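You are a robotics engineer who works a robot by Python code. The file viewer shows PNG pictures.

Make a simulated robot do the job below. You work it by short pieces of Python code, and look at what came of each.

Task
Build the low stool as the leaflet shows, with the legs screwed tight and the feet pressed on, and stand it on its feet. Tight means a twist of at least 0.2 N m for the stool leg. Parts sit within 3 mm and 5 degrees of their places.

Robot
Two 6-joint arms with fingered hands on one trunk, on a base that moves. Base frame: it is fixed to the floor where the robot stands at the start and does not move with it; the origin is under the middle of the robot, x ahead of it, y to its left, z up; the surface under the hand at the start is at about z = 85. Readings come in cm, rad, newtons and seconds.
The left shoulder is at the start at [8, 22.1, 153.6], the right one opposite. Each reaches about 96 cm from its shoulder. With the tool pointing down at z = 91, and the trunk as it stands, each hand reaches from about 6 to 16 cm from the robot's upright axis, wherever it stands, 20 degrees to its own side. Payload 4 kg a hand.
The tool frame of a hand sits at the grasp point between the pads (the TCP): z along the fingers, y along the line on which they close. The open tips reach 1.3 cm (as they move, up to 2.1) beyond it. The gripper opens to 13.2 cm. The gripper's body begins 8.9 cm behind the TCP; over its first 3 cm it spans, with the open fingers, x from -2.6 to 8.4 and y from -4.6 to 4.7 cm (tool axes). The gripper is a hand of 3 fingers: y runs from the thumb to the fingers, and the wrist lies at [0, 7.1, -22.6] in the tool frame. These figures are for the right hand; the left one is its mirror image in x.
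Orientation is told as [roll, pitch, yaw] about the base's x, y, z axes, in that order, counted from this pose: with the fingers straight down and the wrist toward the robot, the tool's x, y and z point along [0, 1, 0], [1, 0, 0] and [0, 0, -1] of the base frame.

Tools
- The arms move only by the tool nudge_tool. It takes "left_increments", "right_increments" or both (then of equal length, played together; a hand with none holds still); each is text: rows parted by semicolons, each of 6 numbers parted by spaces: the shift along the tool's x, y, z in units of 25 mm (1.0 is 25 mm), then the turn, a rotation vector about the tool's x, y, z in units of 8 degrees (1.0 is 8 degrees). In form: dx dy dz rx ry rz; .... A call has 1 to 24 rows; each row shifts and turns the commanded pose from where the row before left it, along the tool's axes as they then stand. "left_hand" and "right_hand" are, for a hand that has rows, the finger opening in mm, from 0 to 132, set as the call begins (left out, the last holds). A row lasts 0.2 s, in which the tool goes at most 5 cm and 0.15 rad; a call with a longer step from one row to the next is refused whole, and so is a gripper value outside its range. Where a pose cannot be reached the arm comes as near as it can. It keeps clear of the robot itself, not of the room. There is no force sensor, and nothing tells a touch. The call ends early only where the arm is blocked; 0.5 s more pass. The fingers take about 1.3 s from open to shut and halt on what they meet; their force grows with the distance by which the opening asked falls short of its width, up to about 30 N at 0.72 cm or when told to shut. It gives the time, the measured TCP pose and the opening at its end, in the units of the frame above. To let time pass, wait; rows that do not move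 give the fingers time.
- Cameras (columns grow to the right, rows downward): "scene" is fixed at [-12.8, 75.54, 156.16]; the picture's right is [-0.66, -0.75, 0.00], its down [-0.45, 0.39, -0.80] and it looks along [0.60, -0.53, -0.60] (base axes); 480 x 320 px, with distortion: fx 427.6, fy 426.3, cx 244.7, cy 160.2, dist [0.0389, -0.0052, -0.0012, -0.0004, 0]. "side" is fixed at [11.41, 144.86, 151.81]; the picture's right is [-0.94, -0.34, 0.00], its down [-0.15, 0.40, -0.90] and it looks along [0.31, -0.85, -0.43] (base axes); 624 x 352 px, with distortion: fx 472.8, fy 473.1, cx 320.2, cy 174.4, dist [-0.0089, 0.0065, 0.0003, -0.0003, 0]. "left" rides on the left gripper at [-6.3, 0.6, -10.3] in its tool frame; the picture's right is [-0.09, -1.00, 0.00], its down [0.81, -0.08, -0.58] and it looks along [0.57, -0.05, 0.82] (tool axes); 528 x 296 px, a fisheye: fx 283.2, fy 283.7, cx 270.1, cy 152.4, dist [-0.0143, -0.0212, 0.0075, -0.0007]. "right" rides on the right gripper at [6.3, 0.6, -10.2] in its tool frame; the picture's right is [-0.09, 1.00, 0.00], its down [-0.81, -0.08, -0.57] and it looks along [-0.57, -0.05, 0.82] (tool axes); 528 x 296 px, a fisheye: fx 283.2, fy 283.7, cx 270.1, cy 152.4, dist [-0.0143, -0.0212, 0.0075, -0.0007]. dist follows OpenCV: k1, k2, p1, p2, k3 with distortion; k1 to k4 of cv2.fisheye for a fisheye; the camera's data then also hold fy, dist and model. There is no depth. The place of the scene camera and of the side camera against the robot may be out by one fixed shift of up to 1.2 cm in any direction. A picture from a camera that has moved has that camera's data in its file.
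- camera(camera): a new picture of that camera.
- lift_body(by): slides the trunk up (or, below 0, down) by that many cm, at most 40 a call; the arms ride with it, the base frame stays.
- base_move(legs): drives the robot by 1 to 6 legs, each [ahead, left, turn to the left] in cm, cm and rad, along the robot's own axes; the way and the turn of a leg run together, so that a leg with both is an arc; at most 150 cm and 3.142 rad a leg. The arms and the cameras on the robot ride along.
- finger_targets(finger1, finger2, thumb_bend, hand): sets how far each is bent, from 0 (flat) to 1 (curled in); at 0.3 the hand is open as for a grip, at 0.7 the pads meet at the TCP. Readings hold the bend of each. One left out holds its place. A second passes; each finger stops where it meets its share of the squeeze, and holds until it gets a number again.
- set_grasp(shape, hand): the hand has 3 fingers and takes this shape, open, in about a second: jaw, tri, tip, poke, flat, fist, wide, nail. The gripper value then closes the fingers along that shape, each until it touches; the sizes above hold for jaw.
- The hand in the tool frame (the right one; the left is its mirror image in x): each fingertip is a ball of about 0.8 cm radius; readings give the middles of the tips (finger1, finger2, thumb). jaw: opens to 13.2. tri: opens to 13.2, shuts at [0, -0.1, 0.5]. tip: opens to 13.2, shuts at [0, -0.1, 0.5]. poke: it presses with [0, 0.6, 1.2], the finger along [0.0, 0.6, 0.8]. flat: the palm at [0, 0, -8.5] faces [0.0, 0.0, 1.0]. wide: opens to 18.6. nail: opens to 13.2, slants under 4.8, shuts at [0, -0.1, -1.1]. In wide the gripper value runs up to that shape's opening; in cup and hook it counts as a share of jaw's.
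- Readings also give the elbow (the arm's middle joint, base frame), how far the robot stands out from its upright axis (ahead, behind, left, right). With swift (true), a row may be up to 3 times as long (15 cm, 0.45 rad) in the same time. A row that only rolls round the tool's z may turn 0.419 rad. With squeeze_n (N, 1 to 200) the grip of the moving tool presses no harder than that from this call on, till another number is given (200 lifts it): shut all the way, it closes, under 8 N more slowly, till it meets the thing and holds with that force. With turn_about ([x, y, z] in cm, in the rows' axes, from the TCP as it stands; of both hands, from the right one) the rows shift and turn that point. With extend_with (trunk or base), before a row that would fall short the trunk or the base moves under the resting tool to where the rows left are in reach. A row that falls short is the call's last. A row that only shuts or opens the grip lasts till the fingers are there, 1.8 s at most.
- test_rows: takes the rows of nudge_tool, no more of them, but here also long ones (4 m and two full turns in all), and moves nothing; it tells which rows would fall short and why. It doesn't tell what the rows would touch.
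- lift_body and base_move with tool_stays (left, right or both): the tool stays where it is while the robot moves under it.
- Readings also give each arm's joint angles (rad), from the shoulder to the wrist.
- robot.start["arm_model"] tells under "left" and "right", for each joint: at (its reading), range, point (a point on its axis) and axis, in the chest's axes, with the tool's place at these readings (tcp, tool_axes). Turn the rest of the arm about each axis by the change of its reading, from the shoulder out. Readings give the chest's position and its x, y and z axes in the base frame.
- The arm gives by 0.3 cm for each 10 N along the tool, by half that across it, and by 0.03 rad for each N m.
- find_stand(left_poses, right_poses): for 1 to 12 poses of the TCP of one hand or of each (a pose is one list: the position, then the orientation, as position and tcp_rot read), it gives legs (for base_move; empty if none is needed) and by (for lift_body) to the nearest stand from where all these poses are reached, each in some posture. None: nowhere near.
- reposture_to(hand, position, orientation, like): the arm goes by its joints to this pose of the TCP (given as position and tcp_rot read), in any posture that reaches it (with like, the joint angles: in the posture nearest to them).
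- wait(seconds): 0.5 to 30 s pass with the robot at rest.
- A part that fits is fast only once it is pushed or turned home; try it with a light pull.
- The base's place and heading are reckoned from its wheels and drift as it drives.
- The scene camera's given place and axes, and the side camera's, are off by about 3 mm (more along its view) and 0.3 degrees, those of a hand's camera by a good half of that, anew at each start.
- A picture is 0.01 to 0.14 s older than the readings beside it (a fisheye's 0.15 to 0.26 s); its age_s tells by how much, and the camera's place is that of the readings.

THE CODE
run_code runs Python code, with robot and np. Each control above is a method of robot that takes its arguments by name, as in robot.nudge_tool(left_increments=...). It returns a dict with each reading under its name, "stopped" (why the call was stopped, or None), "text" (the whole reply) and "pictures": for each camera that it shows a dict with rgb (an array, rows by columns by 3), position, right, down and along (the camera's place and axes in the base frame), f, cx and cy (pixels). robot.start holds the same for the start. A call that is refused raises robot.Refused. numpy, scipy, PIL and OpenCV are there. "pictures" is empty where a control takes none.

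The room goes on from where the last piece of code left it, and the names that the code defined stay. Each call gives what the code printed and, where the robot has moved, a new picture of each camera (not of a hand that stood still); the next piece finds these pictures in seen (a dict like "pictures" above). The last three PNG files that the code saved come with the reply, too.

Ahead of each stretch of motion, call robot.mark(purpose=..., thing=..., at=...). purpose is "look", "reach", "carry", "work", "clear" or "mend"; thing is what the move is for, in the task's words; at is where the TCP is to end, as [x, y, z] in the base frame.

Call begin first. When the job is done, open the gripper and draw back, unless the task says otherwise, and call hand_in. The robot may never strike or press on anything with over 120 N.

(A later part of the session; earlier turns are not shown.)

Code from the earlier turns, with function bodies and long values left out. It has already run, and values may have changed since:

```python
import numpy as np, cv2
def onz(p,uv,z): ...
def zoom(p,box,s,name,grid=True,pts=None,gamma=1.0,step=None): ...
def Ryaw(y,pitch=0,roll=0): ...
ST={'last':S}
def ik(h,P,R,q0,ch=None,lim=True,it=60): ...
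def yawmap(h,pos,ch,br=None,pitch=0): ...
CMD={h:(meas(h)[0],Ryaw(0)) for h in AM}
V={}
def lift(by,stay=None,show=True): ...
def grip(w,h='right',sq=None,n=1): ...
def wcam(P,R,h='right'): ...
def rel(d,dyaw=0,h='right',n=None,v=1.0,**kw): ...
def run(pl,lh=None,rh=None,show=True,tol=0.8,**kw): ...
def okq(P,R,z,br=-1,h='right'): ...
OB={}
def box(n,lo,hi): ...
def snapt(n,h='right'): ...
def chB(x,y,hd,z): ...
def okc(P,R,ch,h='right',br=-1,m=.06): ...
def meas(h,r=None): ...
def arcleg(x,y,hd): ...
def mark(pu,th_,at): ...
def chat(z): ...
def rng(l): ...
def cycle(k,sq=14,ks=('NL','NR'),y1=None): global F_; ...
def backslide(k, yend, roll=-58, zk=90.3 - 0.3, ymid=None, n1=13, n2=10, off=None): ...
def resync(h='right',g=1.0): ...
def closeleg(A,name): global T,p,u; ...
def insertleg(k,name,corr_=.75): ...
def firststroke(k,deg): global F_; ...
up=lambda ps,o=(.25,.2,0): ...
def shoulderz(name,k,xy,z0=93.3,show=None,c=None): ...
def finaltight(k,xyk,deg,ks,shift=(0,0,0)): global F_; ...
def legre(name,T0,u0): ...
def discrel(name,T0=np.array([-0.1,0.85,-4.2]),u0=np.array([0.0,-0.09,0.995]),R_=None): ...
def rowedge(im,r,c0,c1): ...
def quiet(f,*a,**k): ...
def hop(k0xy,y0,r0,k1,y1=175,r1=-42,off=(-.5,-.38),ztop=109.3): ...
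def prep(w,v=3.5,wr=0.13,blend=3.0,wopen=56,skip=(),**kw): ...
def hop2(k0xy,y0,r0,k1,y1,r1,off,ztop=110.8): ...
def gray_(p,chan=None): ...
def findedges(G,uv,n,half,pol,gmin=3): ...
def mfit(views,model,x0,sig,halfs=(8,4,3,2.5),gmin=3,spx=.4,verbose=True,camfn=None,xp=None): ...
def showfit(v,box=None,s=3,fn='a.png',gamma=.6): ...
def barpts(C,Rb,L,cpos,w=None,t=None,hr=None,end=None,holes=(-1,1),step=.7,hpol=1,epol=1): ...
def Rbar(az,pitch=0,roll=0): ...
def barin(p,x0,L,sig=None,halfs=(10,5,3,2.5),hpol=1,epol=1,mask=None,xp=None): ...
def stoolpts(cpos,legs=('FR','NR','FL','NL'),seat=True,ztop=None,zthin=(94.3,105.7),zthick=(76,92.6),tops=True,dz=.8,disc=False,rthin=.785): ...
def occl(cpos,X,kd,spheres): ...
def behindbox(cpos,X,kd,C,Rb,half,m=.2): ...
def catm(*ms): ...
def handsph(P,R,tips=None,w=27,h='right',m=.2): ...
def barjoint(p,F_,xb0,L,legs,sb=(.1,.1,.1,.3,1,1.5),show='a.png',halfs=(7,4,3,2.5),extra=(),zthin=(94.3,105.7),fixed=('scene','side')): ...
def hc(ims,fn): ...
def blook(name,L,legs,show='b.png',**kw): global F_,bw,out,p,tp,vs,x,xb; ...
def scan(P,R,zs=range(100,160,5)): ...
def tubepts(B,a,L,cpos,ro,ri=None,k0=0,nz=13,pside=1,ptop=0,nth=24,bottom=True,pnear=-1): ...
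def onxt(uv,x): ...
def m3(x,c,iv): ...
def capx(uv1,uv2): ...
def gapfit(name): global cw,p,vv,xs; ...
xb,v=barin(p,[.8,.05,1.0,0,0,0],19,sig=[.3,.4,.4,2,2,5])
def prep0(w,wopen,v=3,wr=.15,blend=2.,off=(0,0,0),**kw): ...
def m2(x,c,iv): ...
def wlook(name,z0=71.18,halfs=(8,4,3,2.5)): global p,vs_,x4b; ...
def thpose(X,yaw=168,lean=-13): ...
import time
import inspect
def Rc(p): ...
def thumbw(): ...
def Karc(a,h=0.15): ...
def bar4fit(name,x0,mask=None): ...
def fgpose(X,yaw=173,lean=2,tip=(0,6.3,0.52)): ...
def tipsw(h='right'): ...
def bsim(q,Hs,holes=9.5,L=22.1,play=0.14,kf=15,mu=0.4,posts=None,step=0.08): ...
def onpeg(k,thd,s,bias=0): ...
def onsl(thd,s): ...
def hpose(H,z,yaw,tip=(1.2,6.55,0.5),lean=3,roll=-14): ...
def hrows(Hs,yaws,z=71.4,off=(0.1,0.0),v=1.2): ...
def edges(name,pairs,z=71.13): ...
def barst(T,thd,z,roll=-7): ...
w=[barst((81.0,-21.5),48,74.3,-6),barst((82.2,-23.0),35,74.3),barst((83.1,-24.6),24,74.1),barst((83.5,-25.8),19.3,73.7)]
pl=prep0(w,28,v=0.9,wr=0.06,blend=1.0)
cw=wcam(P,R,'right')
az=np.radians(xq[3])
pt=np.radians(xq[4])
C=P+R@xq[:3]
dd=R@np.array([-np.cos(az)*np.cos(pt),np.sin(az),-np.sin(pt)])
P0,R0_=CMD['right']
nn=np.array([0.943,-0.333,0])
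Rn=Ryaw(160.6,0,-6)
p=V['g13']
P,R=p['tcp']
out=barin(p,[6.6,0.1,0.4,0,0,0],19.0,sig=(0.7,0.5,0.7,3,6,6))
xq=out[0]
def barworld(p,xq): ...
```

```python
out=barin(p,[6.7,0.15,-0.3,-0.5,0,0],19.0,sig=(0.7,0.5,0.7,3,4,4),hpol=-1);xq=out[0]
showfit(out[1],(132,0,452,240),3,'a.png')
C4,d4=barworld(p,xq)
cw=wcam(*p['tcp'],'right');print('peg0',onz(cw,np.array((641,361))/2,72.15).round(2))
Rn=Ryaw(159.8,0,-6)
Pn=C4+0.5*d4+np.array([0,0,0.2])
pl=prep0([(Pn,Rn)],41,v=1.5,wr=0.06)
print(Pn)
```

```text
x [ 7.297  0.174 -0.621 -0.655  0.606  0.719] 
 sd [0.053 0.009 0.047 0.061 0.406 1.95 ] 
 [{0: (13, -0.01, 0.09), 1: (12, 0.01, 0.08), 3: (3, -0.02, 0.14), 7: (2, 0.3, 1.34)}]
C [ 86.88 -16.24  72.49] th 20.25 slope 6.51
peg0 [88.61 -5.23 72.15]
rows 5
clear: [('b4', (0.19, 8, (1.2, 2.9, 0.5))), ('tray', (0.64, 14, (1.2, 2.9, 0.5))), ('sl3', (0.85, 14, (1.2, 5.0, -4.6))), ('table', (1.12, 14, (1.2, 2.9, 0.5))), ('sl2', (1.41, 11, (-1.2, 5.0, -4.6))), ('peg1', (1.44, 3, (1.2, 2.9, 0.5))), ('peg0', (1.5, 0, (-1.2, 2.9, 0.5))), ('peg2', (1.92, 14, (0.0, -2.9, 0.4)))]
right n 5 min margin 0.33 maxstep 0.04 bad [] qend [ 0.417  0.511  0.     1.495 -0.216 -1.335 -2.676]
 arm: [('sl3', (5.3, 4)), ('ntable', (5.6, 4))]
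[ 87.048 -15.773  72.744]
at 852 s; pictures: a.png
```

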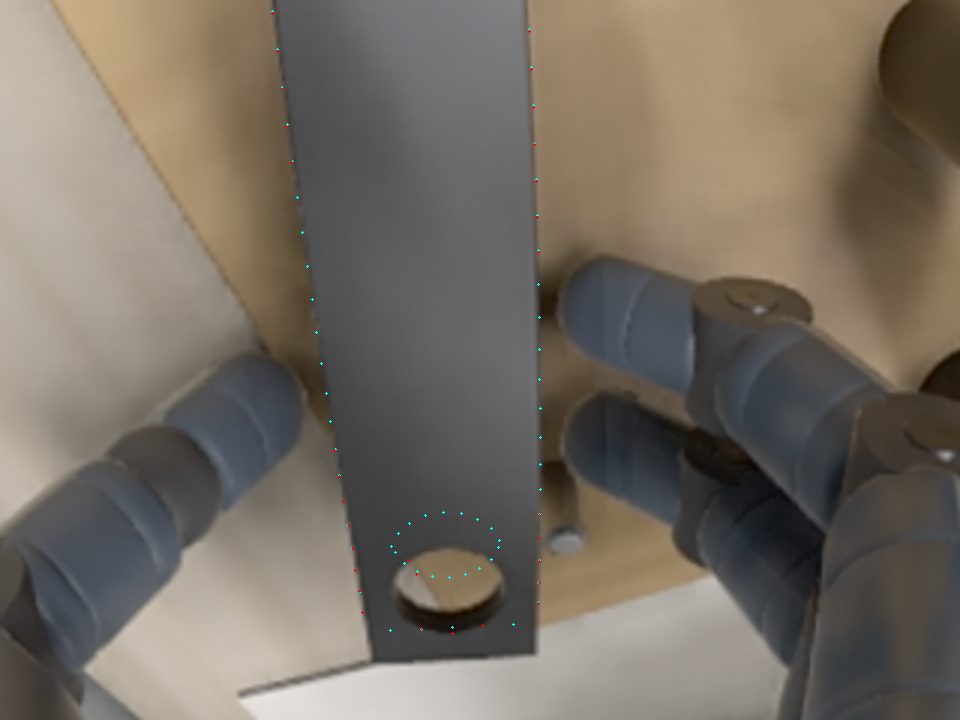

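```python
out=barin(p,[6.5,0.17,-0.62,-0.65,0.6,0],19.0,sig=(0.3,0.3,0.4,2,2,3),halfs=(5,3,2.5));xq=out[0]
showfit(out[1],(132,0,452,240),3,'a.png')
C4,d4=barworld(p,xq)
print('off along', (C4-meas('right')[0])@d4)
```

```text
x [ 6.622  0.167 -0.586 -0.628  1.191  0.212] 
 sd [0.028 0.006 0.035 0.052 0.273 0.743] 
 [{0: (16, -0.12, 0.17), 1: (15, -0.04, 0.09), 3: (5, 1.06, 1.06), 6: (9, -0.18, 0.2), 7: (9, -0.06, 0.11)}]
C [ 87.11 -15.6   72.52] th 20.22 slope 7.09
off along -6.609422386844364
at 852 s; pictures: a.png
```

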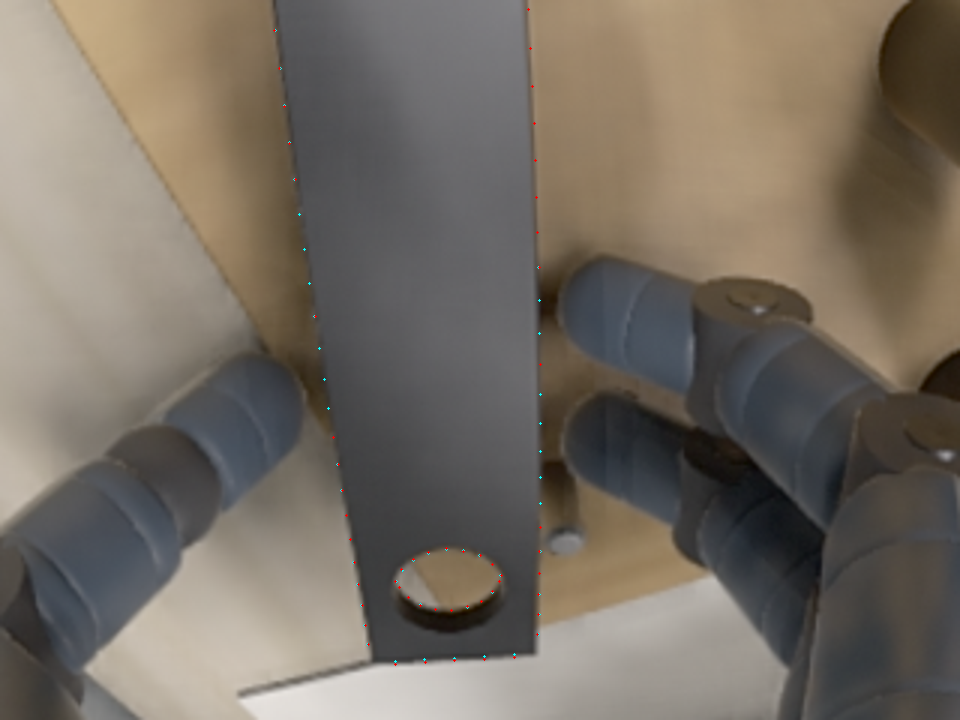

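```python
Rn=Ryaw(159.9,0,-6.5)
Pn=C4+0.7*d4+np.array([0,0,0.13])
mark('reach','second long bar',list(Pn))
pl=prep0([(Pn+[0.03,-0.05,0.05],Rn)],41,v=1.5,wr=0.06)
r=run({'right':pl})
print(ST['last']['right_fingertips'],tipsw().round(2))
snapt('g14'); p=V['g14']
out=barin(p,[0.7,0.0,0.15,0,0,0],19.0,sig=(0.3,0.3,0.4,2,2,3),halfs=(7,4,2.5));xq=out[0]
showfit(out[1],(132,0,452,296),3,'a.png')
barworld(p,xq)
```

```text
rows 5
clear: [('b4', (0.2, 9, (1.2, 2.9, 0.5))), ('tray', (0.68, 14, (1.2, 2.9, 0.5))), ('table', (1.16, 14, (1.2, 2.9, 0.5))), ('peg1', (1.43, 4, (1.2, 2.9, 0.5))), ('sl2', (1.43, 13, (-1.2, 5.0, -4.6))), ('peg0', (1.45, 0, (-1.2, 2.9, 0.5))), ('sl3', (1.59, 14, (1.2, 5.0, -4.6)))]
right n 5 min margin 0.34 maxstep 0.03 bad [] qend [ 0.407  0.52   0.     1.481 -0.216 -1.328 -2.664]
 arm: [('sl3', (5.5, 4)), ('ntable', (5.8, 4))]
right [ 87.14  -15.034  72.95 ] [ -6.303   0.    160.005] err [-0.239 -0.032  0.162] [-0.185  0.068  0.105] w 4.27 chestz 114.96 t 853.7
[[1.1, 2.92, 0.51], [-1.2, 2.84, 0.56], [0.01, -2.97, 0.32]] [[ 84.04 -15.01  72.32]
 [ 84.9  -12.88  72.53]
 [ 89.94 -16.03  72.63]]
x [ 0.401 -0.024  0.195 -0.152  0.802  0.604] 
 sd [0.057 0.004 0.025 0.036 0.226 1.035] 
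 [{0: (27, -0.08, 0.15), 1: (34, -0.07, 0.21), 3: (5, 0.83, 0.83), 6: (7, -0.2, 0.2), 7: (7, -0.02, 0.03)}]
C [ 87.03 -15.4   72.71] th 20.15 slope 7.10
at 854 s; pictures: scene, right, side, a.png
```

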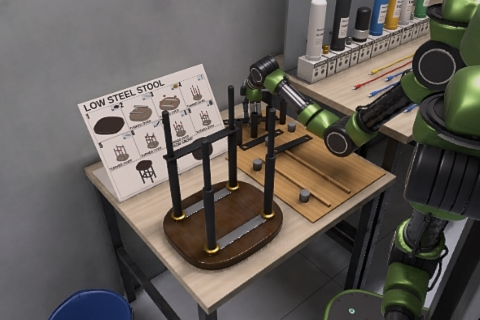

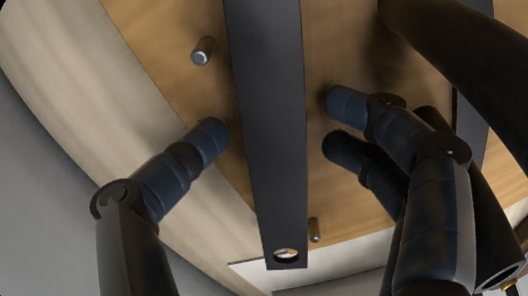

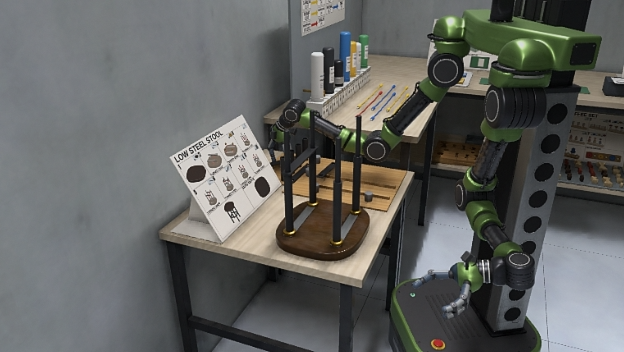

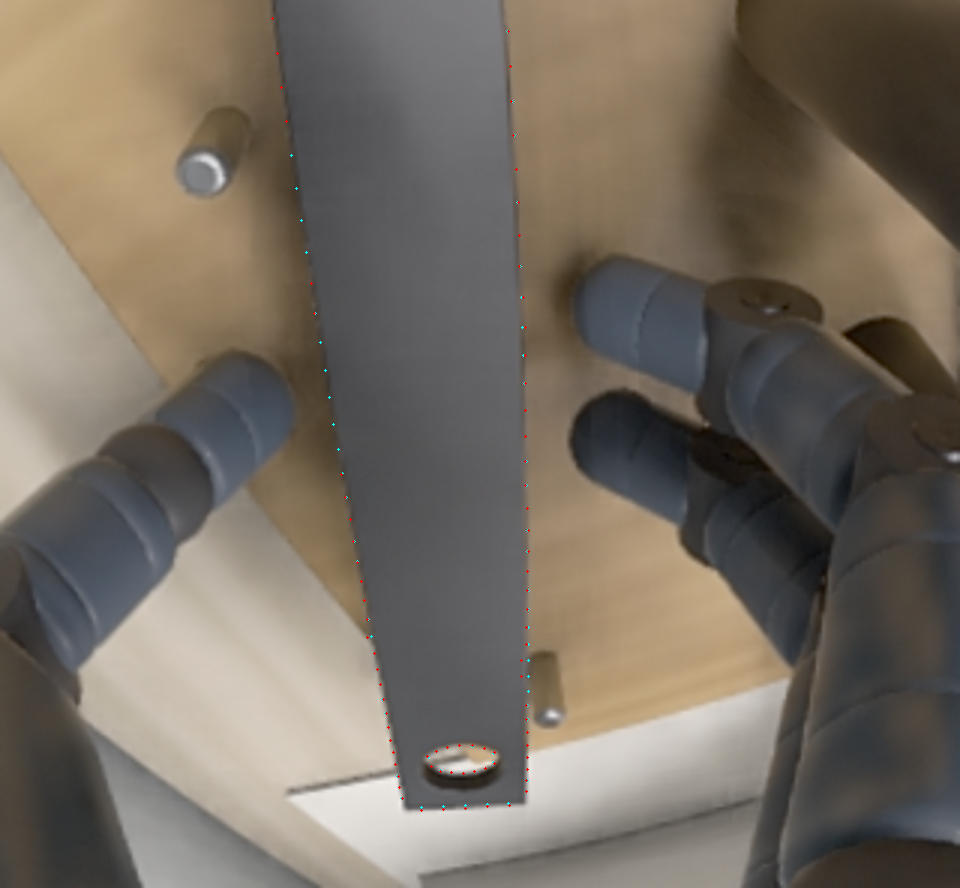

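```python
grip(0,'right',sq=20)
print(ST['last']['right_fingertips'])
for z in (135,140,145,150,155,158):
    ch=chat(z)
    res=[okc(np.array([46.1,24.55,zz]),Ryaw(179.5),ch) for zz in (110,107,100,94.2)]
    print(z,[None if q is None else np.round(q,2).tolist() for q in (res[0],res[-1])],[q is not None for q in res])
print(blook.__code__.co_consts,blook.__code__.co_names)
print(xb)
```

```text
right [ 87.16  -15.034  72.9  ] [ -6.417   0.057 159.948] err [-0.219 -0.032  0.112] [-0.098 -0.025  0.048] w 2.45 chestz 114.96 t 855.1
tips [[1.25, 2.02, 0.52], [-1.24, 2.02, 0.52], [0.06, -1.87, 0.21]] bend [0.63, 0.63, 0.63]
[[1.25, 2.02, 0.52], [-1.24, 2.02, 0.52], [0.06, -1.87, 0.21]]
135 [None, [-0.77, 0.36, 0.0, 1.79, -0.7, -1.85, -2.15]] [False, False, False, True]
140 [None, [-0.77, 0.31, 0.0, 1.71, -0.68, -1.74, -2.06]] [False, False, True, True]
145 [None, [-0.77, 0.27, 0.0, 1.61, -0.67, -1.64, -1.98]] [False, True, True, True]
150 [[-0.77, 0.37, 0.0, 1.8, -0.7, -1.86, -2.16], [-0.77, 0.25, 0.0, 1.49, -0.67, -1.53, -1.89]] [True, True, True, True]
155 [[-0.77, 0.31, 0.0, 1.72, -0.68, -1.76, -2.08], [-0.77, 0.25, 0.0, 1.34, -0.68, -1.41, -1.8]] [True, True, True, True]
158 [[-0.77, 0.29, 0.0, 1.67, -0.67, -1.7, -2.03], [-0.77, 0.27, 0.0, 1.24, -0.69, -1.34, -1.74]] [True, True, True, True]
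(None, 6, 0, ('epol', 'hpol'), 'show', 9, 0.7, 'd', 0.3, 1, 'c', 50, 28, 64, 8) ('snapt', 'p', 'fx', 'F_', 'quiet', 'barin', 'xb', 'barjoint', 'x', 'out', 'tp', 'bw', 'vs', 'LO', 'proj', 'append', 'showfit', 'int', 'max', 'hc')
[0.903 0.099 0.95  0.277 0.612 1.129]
at 855 s; pictures: scene, right, side
```

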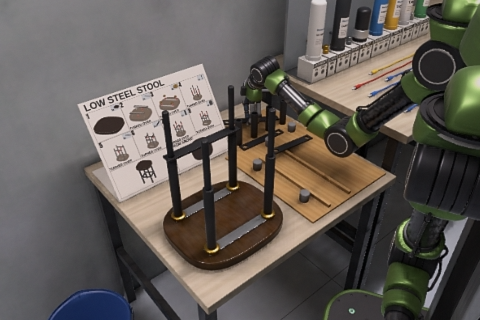

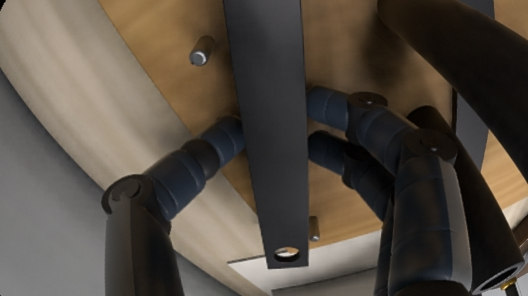

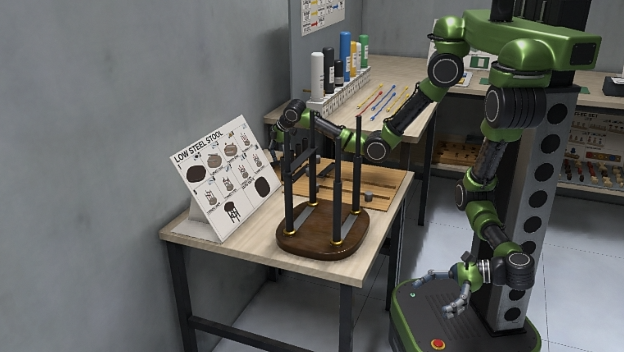

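```python
mark('carry','second long bar',[46.1,24.55,94.2])
P0,R0_=CMD['right']
r=run({'right':[(P0+[0,0,0.7],Ryaw(160,0,-5.5)),(P0+[0,0,1.9],Ryaw(160,0,-3)),(P0+[0,0,3.0],Ryaw(160,0,0))]})
snapt('g15'); p=V['g15']
out=barin(p,[0.4,0.05,0.2,0,1,0],19.0,sig=(0.3,0.3,0.4,2,3,4),halfs=(7,4,2.5));xb=out[0].copy()
showfit(out[1],(132,0,452,296),3,'a.png')
barworld(p,xb)
```

```text
right [ 87.1   -15.064  75.81 ] [  0.172  -0.229 159.948] err [-0.279 -0.062  0.022] [-0.083  0.274 -0.052] w 2.49 chestz 114.96 t 856.3
x [ 0.427  0.119  0.187 -0.093  2.109 -2.496] 
 sd [0.053 0.005 0.025 0.035 0.224 0.959] 
 [{0: (30, -0.07, 0.16), 1: (25, -0.02, 0.2), 3: (5, 0.91, 0.91), 6: (7, -0.07, 0.07), 7: (7, 0.03, 0.09)}]
C [ 86.84 -15.42  75.62] th 20.15 slope 1.94
at 856 s; pictures: scene, right, side, a.png
```

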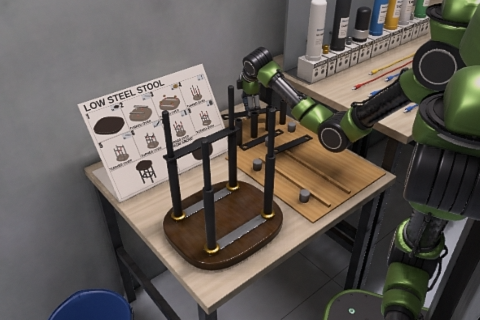

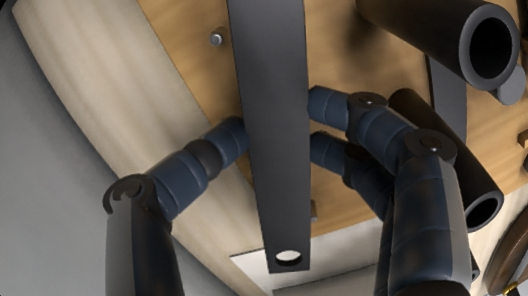

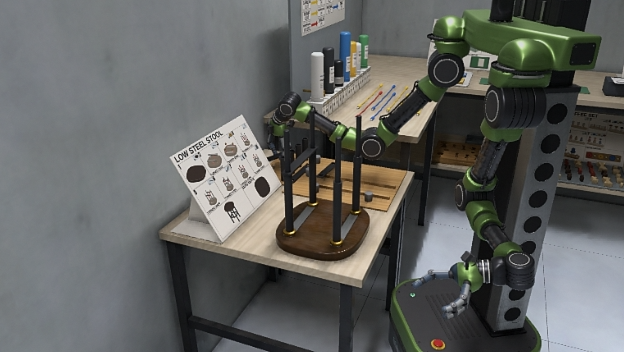

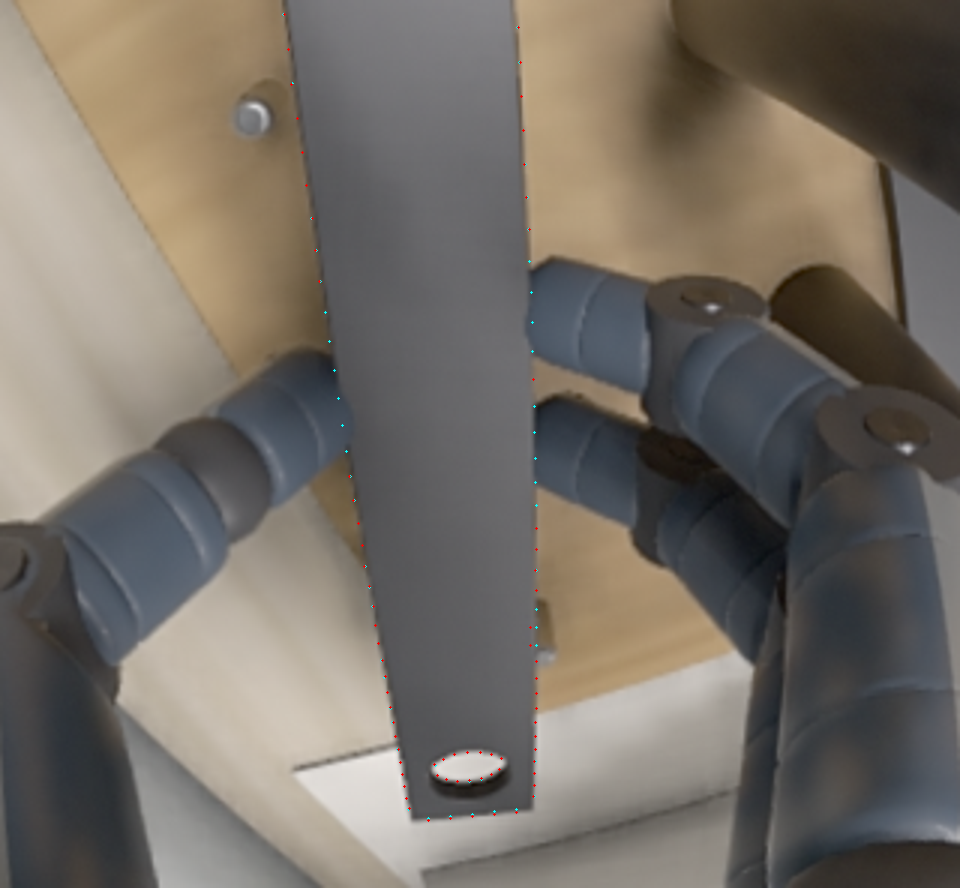

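```python
OB.pop('b4',None)
lift(35,show=False)
P0,R0_=CMD['right'];print(P0)
tgt=np.array([46.2,24.4,108.0])
w=[(np.array([66,3,111.0]),Ryaw(168,0,1)),(tgt+[1,-1,2.3],Ryaw(179,0,2)),(tgt,Ryaw(179.4,0,2))]
pl=prep0(w,28,v=3.5,wr=0.1)
print(len(pl))
r=run({'right':pl})
time.sleep(0.5)
out=blook('n1',19.0,['NR','NL'])
```

```text
[ 87.379 -15.002 110.788]
rows 19
clear: []
right n 19 min margin 0.13 maxstep 0.08 bad [] qend [-0.773  0.362  0.     1.75  -0.707 -1.844 -2.149]
 arm: []
19
right [ 46.087  24.198 107.99 ] [  2.177   0.057 178.913] err [-0.113 -0.202 -0.01 ] [-0.178 -0.055 -0.487] w 2.44 chestz 149.73 t 866.1
bar in tool [ 0.42 -0.03  0.37 -0.14  3.11  0.67] true-read [0.56 0.18 0.15 0.05 0.04 0.77] sd [0.03 0.03 0.02 0.06 0.04 0.08] fx [-0.3  -0.11 -0.25  0.02]
hole underside - leg top {'NR': [-0.07, -0.33, 0.82], 'NL': [0.02, -0.33, 1.15]} bar pitch 1.0 roll 0.7
at 866 s; pictures: scene, right, left, side, b.png
```

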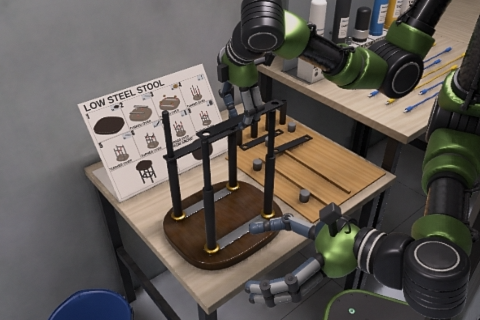

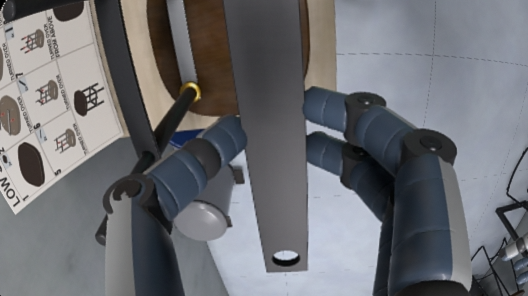

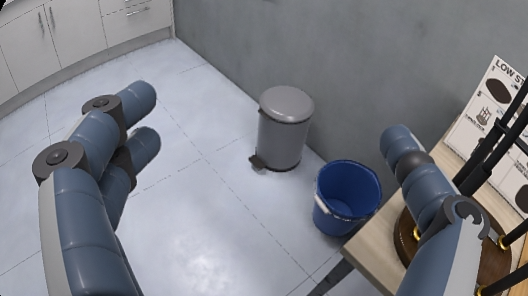

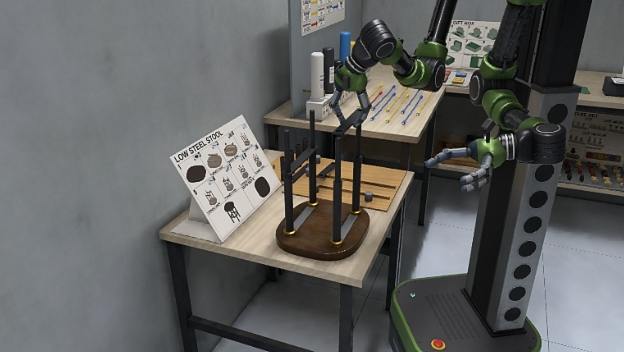

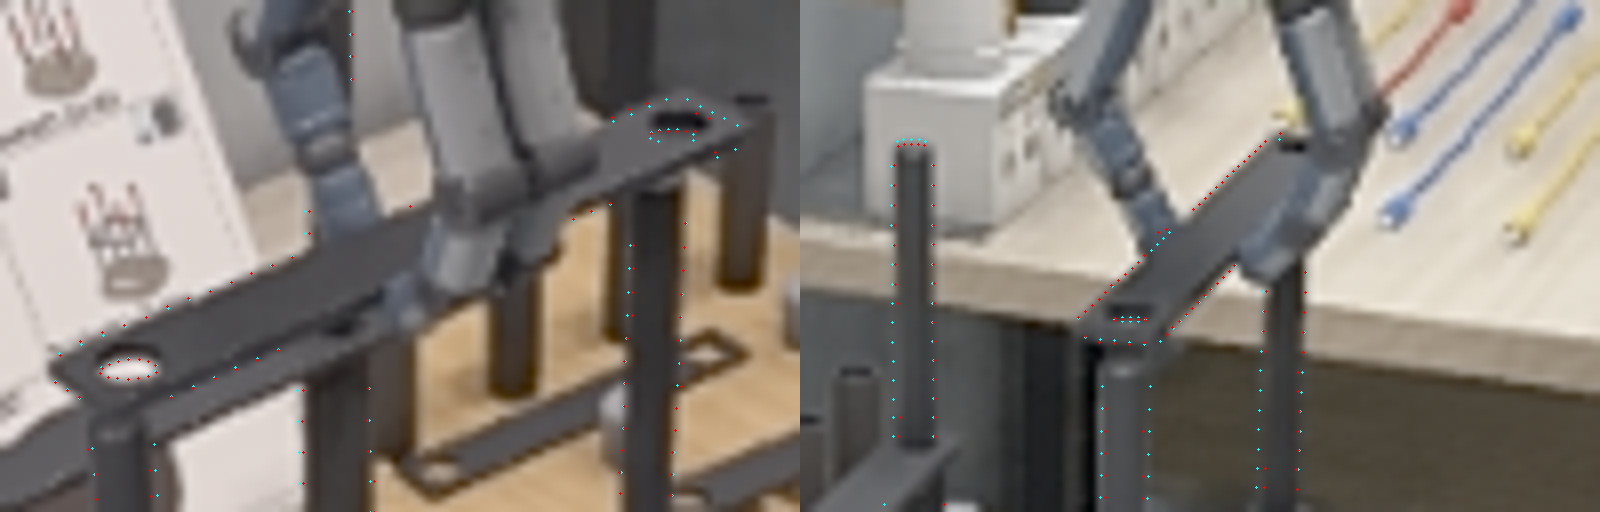

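```python
rel([0.02,0.33,-0.45],dyaw=0.27)
time.sleep(0.7)
out=blook('n2',19.0,['NR','NL'])
```

```text
right [ 46.186  24.559 107.56 ] [  2.349   0.    179.428] err [-0.034 -0.171  0.01 ] [-0.349  0.003 -0.242] w 2.44 chestz 149.73 t 866.8
bar in tool [ 0.46 -0.03  0.32 -0.2   2.96  1.22] true-read [ 0.43  0.04  0.08  0.13 -0.1   0.64] sd [0.02 0.04 0.02 0.05 0.03 0.1 ] fx [-0.3  -0.1  -0.25  0.02]
hole underside - leg top {'NR': [-0.05, -0.15, 0.41], 'NL': [-0.07, -0.15, 0.65]} bar pitch 0.7 roll 1.1
at 867 s; pictures: scene, right, side, b.png
```

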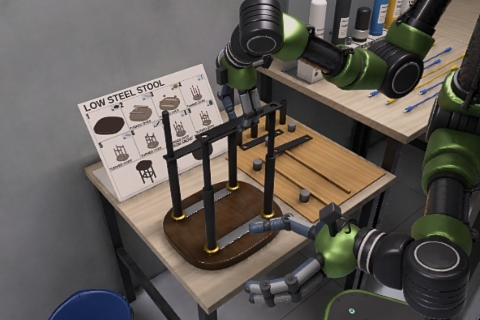

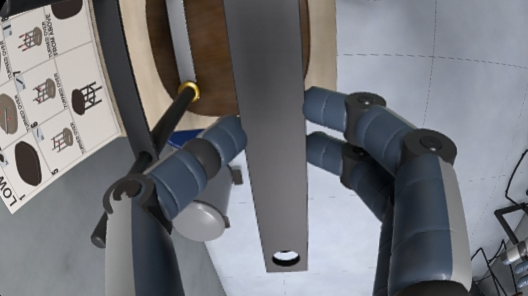

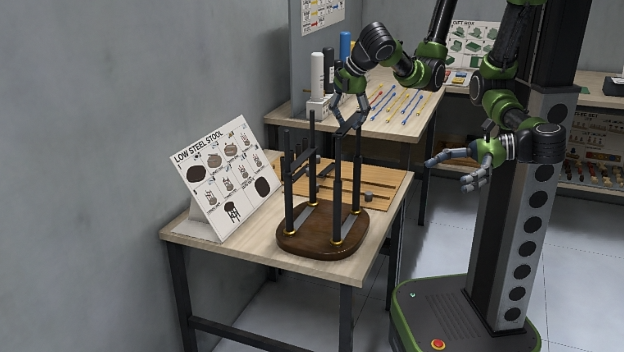

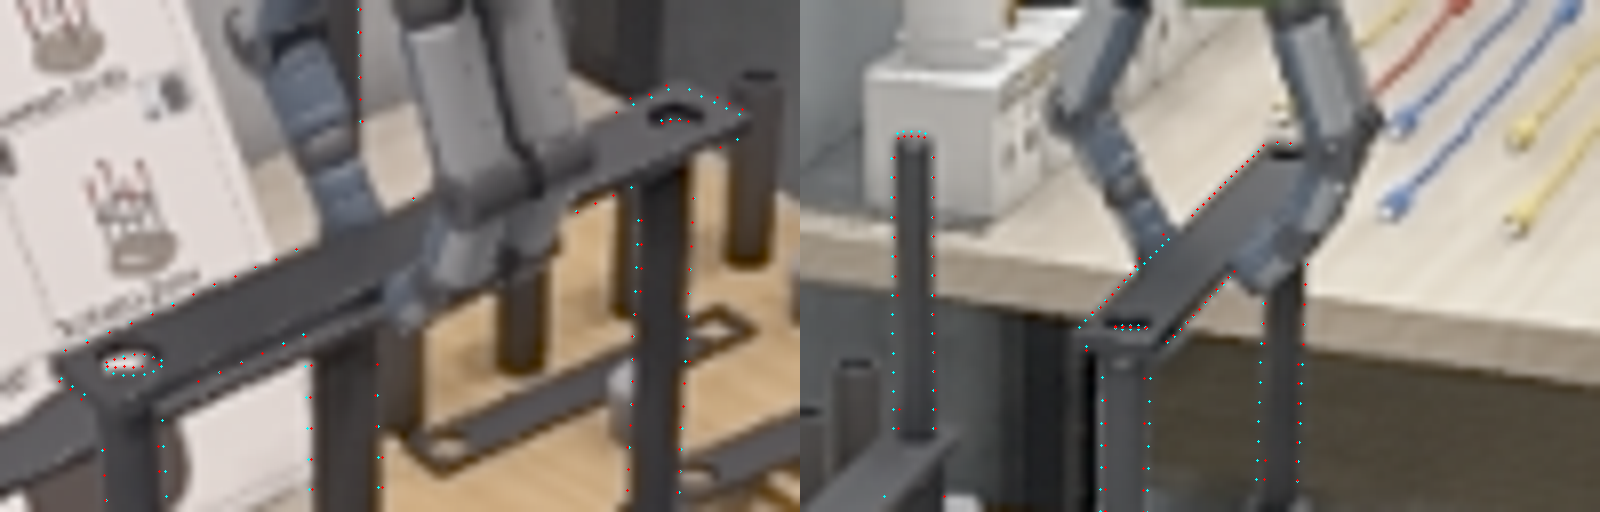

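```python
P0,R0_=CMD['right']
r=run({'right':[(P0+[0.06,0.11,-0.15],R0_),(P0+[0.06,0.11,-0.6],R0_),(P0+[0.06,0.11,-1.05],R0_),(P0+[0.06,0.11,-1.4],R0_)]})
time.sleep(0.5)
out=blook('n3',19.0,['NR','NL'])
```

```text
right [ 46.206  24.749 106.15 ] [  2.349   0.115 179.428] err [-0.074 -0.091  0.   ] [-0.35  -0.112 -0.242] w 2.44 chestz 149.73 t 867.9
bar in tool [ 0.43 -0.04  0.44 -0.04  3.44  0.9 ] true-read [ 0.51 -0.04  0.26  0.16  0.06  1.14] sd [0.02 0.03 0.02 0.06 0.03 0.1 ] fx [-0.3  -0.09 -0.25  0.03]
hole underside - leg top {'NR': [0.18, 0.0, -1.01], 'NL': [-0.06, -0.0, -0.6]} bar pitch 1.3 roll 0.8
at 868 s; pictures: scene, right, side, b.png
```

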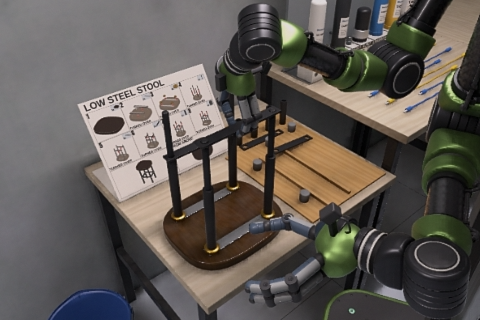

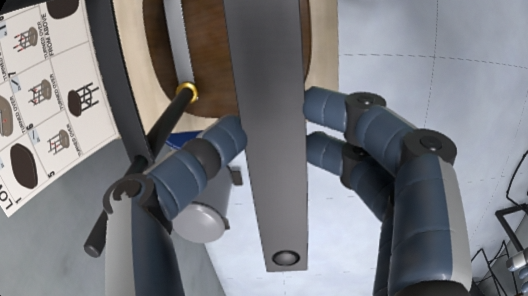

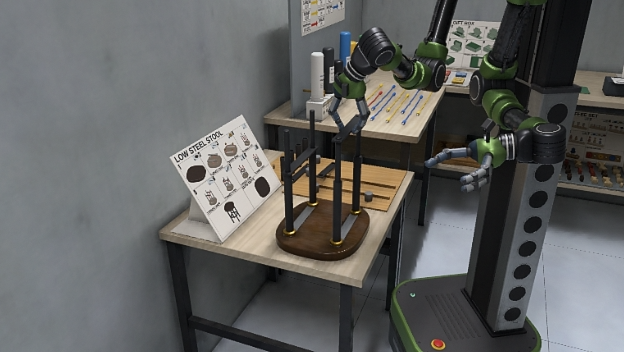

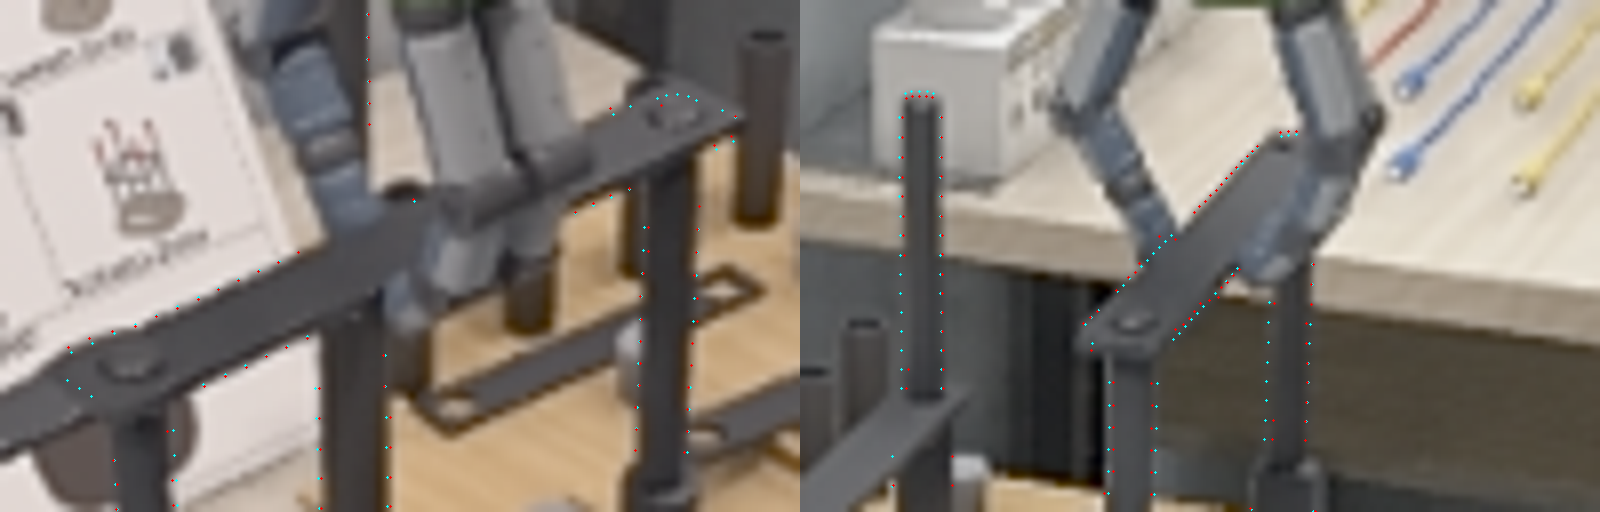

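```python
P0,R0_=CMD['right']
yw=np.degrees(np.arctan2(R0_[1,1],R0_[0,1]))
Rn=Ryaw(yw,0,2.9)
pl=prep0([(P0+[0,0,-3],Rn),(P0+[0,0,-11.9],Rn)],28,v=1.3,wr=0.05)
r=run({'right':pl})
time.sleep(0.3)
out=blook('n4',19.0,['NR','NL'])
```

```text
rows 10
clear: [('TNR', (1.08, 28, (6.9, 0.6, -11.2)))]
right n 10 min margin 0.23 maxstep 0.04 bad [] qend [-0.772  0.291  0.     1.442 -0.678 -1.558 -1.921]
 arm: [('TNL', (4.6, 9))]
right [46.236 24.669 94.35 ] [  3.094   0.115 179.428] err [-0.044 -0.171  0.1  ] [-0.195 -0.113 -0.242] w 2.44 chestz 149.73 t 870.3
bar in tool [ 0.39 -0.05  0.43 -0.01  3.8   0.31] true-read [0.54 0.07 0.14 0.03 0.05 0.79] sd [0.02 0.03 0.03 0.08 0.04 0.11] fx [-0.29 -0.1  -0.24  0.01]
hole underside - leg top {'NR': [0.19, 0.06, -12.84], 'NL': [0.06, 0.05, -12.59]} bar pitch 0.7 roll 0.2
at 870 s; pictures: scene, right, side, b.png
```

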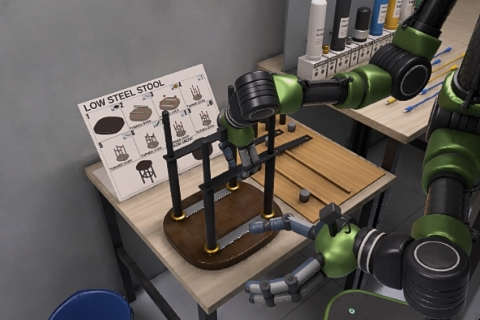

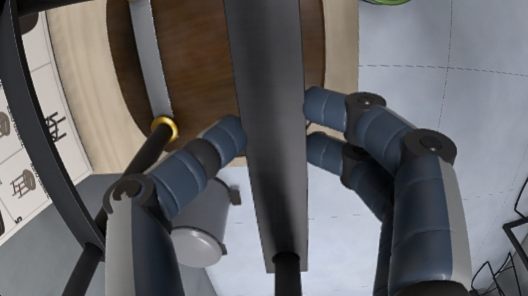

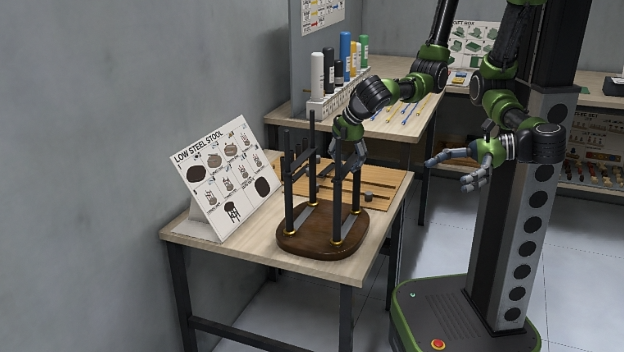

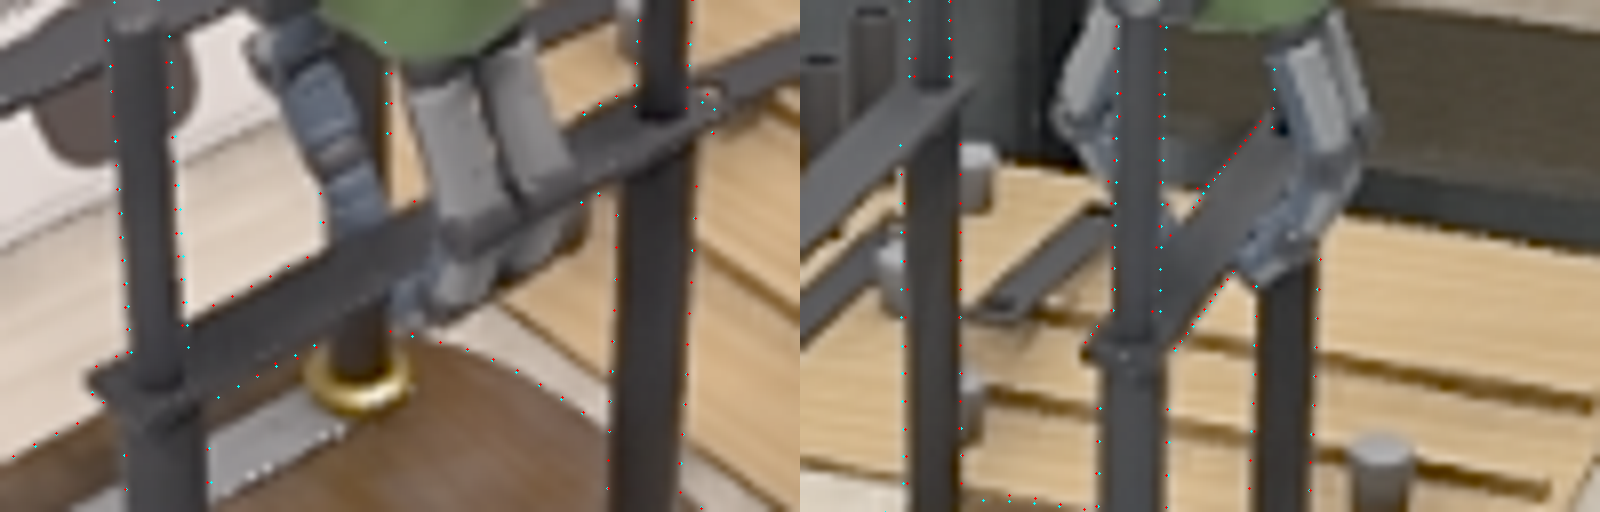

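```python
rel([0,0,-0.2],show=False)
mark('clear','second long bar',[46.2,24.7,109])
grip(44,'right')
box('BN',(44.8,13.1,93.4),(48.2,35.3,93.95))
for z in (135,140,145,150,155,158):
    ch=chat(z)
    tests=[((66.45,-16.4,72.1),Ryaw(179,0,-5)),((66.45,-16.4,77),Ryaw(178,0,-5)),((53.8,14.4,108),Ryaw(90)),((53.8,14.4,96.3),Ryaw(90,0,4)),((53.8,33.4,108),Ryaw(90)),((53.8,33.4,96.3),Ryaw(90,0,4)),((53.8,33.4,108),Ryaw(-90)),((53.8,33.4,96.3),Ryaw(-90,0,4)),((74.5,7,71.5),Ryaw(179)),((75,8.5,71.8),Ryaw(92))]
    print(z,''.join('o' if okc(np.array(P,float),R,ch) is not None else '.' for P,R in tests))
zoom(robot.camera(camera='scene')['pictures']['scene'],(150,90,310,200),6,'a.png',grid=False,gamma=0.6)
```

```text
right [46.256 24.679 94.25 ] [  3.094   0.172 179.428] err [-0.024 -0.161  0.2  ] [-0.195 -0.17  -0.242] w 4.38 chestz 149.73 t 872.3
tips [[1.22, 3.0, 0.53], [-1.24, 3.05, 0.53], [0.02, -3.11, 0.4]] bend [0.57, 0.57, 0.57]
135 ......ooo.
140 ......ooo.
145 ......ooo.
150 ......oo..
155 ......oo..
158 ......oo..
at 872 s; pictures: scene, right, side, a.png
```

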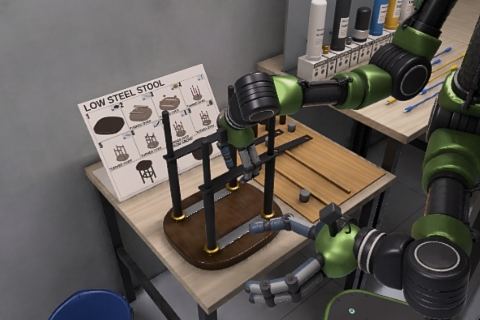

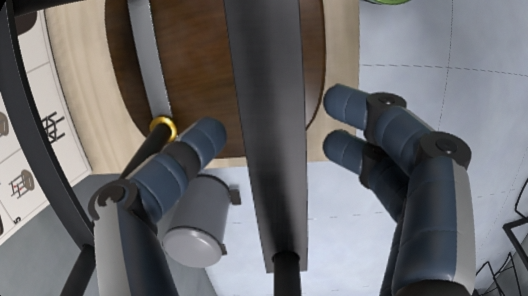

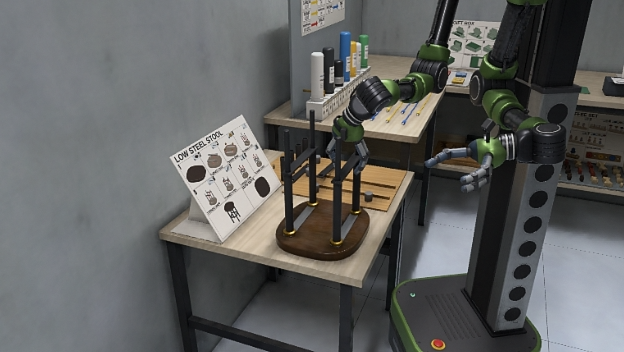

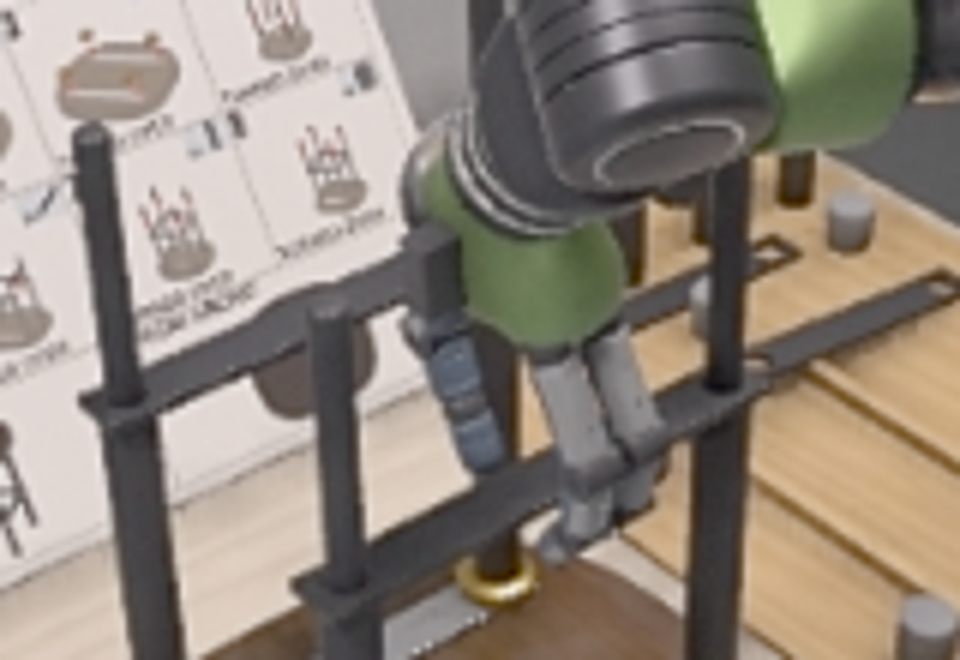

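```python
am=robot.start['arm_model']['right']
try:
    for j in am['joints']: print(j['range'])
except Exception as e: print(am)
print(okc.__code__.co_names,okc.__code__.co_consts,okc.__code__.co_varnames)
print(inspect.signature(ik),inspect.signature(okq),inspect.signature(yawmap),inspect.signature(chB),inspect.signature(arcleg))
def ymap(P,zs,yaws=range(-180,180,10),lean=0,roll=0,h='right',chf=None):
    print('P',P,'  yaw from',yaws[0],'step',yaws[1]-yaws[0])
    for z in zs:
        ch=(chf or chat)(z)
        print('%3d'%z,''.join(('|' if y%90==0 else '')+('o' if okc(np.array(P,float),Ryaw(y,lean,roll),ch,h) is not None else '.') for y in yaws))
for P in [(66.45,-16.4,72.1),(53.8,14.4,108),(53.8,14.4,96.3),(53.8,33.4,108),(53.8,33.4,96.3)]:
    ymap(P,(125,135,145,152,158))
```

```text
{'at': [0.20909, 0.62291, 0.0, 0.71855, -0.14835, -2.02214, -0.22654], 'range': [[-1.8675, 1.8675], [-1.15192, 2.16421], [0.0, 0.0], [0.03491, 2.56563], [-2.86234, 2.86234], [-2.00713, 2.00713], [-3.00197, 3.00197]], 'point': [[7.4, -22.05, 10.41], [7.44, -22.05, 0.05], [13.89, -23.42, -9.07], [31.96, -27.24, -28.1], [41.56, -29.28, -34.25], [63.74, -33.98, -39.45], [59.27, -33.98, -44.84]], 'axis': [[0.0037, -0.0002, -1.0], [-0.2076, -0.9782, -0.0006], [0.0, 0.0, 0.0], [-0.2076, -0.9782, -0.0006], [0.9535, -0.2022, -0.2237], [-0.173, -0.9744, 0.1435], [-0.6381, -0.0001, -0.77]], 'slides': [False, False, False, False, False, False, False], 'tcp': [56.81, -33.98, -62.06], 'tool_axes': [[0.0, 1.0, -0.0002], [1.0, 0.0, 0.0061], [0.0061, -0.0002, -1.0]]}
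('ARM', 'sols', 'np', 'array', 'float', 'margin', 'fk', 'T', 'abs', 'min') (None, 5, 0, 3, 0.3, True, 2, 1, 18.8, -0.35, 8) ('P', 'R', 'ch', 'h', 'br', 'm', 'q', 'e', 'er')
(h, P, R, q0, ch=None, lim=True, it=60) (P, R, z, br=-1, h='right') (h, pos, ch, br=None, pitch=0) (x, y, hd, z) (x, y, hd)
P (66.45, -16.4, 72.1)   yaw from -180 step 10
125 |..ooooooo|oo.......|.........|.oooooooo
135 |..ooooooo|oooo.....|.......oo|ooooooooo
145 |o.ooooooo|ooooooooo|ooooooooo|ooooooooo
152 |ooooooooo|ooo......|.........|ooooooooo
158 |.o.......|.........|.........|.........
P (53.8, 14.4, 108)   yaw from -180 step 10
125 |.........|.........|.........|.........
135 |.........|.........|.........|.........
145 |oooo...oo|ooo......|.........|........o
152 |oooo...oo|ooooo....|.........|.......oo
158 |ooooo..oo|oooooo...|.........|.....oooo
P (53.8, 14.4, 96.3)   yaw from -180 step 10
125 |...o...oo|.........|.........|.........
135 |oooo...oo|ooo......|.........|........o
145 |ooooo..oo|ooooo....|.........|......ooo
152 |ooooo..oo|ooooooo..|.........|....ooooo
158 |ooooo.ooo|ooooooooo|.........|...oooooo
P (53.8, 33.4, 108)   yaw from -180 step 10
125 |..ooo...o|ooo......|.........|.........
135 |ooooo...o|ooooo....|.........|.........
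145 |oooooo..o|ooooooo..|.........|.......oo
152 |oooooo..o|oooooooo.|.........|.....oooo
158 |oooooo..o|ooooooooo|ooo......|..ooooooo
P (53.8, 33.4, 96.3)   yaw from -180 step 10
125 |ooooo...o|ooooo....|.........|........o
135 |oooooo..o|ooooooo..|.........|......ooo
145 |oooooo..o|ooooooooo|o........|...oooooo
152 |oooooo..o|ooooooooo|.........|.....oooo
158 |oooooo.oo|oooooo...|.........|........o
at 872 s; pictures: none, as the robot has not moved
```

```python
for P in [(48,0,105),(50,-3,95),(55,-8,88),(58,-12,82),(62,-14,78),(66.45,-16.4,76),(66.45,-16.4,72.1),(62,-5,90),(58,3,105),(55,8,110)]:
    ymap(P,(143,146,149.7),yaws=range(-90,200,10))
ymap((66.45,-16.4,72.1),(143,146,149.7),yaws=range(-90,200,10),roll=5.4)
```

```text
P (48, 0, 105)   yaw from -90 step 10
143 |o........|.........|........o|o.
146 |oo.......|.........|........o|oo
149 |ooo......|.........|.......oo|oo
P (50, -3, 95)   yaw from -90 step 10
143 |ooo......|.........|.....oooo|oo
146 |oooo.....|.........|.....oooo|oo
149 |oooo.....|.........|....ooooo|oo
P (55, -8, 88)   yaw from -90 step 10
143 |ooo......|.........|..ooooooo|oo
146 |oooo.....|.........|..ooooooo|oo
149 |ooooo....|.........|.oooooooo|oo
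P (58, -12, 82)   yaw from -90 step 10
143 |oooo.....|.........|ooooooooo|o.
146 |ooooo....|........o|ooooooooo|o.
149 |oooooo...|.......oo|ooooooooo|o.
P (62, -14, 78)   yaw from -90 step 10
143 |ooooo....|.......oo|ooooooooo|o.
146 |oooooo...|......ooo|ooooooooo|o.
149 |ooooooooo|....ooooo|ooooooooo|o.
P (66.45, -16.4, 76)   yaw from -90 step 10
143 |oooooo...|......ooo|ooooooooo|..
146 |oooooooo.|...oooooo|ooooooooo|..
149 |ooooooooo|ooooooooo|ooooooooo|o.
P (66.45, -16.4, 72.1)   yaw from -90 step 10
143 |ooooooooo|ooooooooo|ooooooooo|o.
146 |ooooooooo|ooooooooo|ooooooooo|o.
149 |ooooo....|......ooo|ooooooooo|o.
P (62, -5, 90)   yaw from -90 step 10
143 |ooo......|.........|...oooooo|oo
146 |oooo.....|.........|..ooooooo|oo
149 |ooooo....|.........|.oooooooo|oo
P (58, 3, 105)   yaw from -90 step 10
143 |o........|.........|.......oo|oo
146 |oo.......|.........|......ooo|oo
149 |ooo......|.........|.....oooo|oo
P (55, 8, 110)   yaw from -90 step 10
143 |.........|.........|.........|.o
146 |o........|.........|........o|oo
149 |ooo......|.........|.......oo|oo
P (66.45, -16.4, 72.1)   yaw from -90 step 10
143 |ooooooooo|ooooooooo|ooooooooo|o.
146 |ooooooooo|ooooooooo|ooooooooo|o.
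149 |ooooooo..|........o|ooooooooo|o.
at 872 s; pictures: none, as the robot has not moved
```

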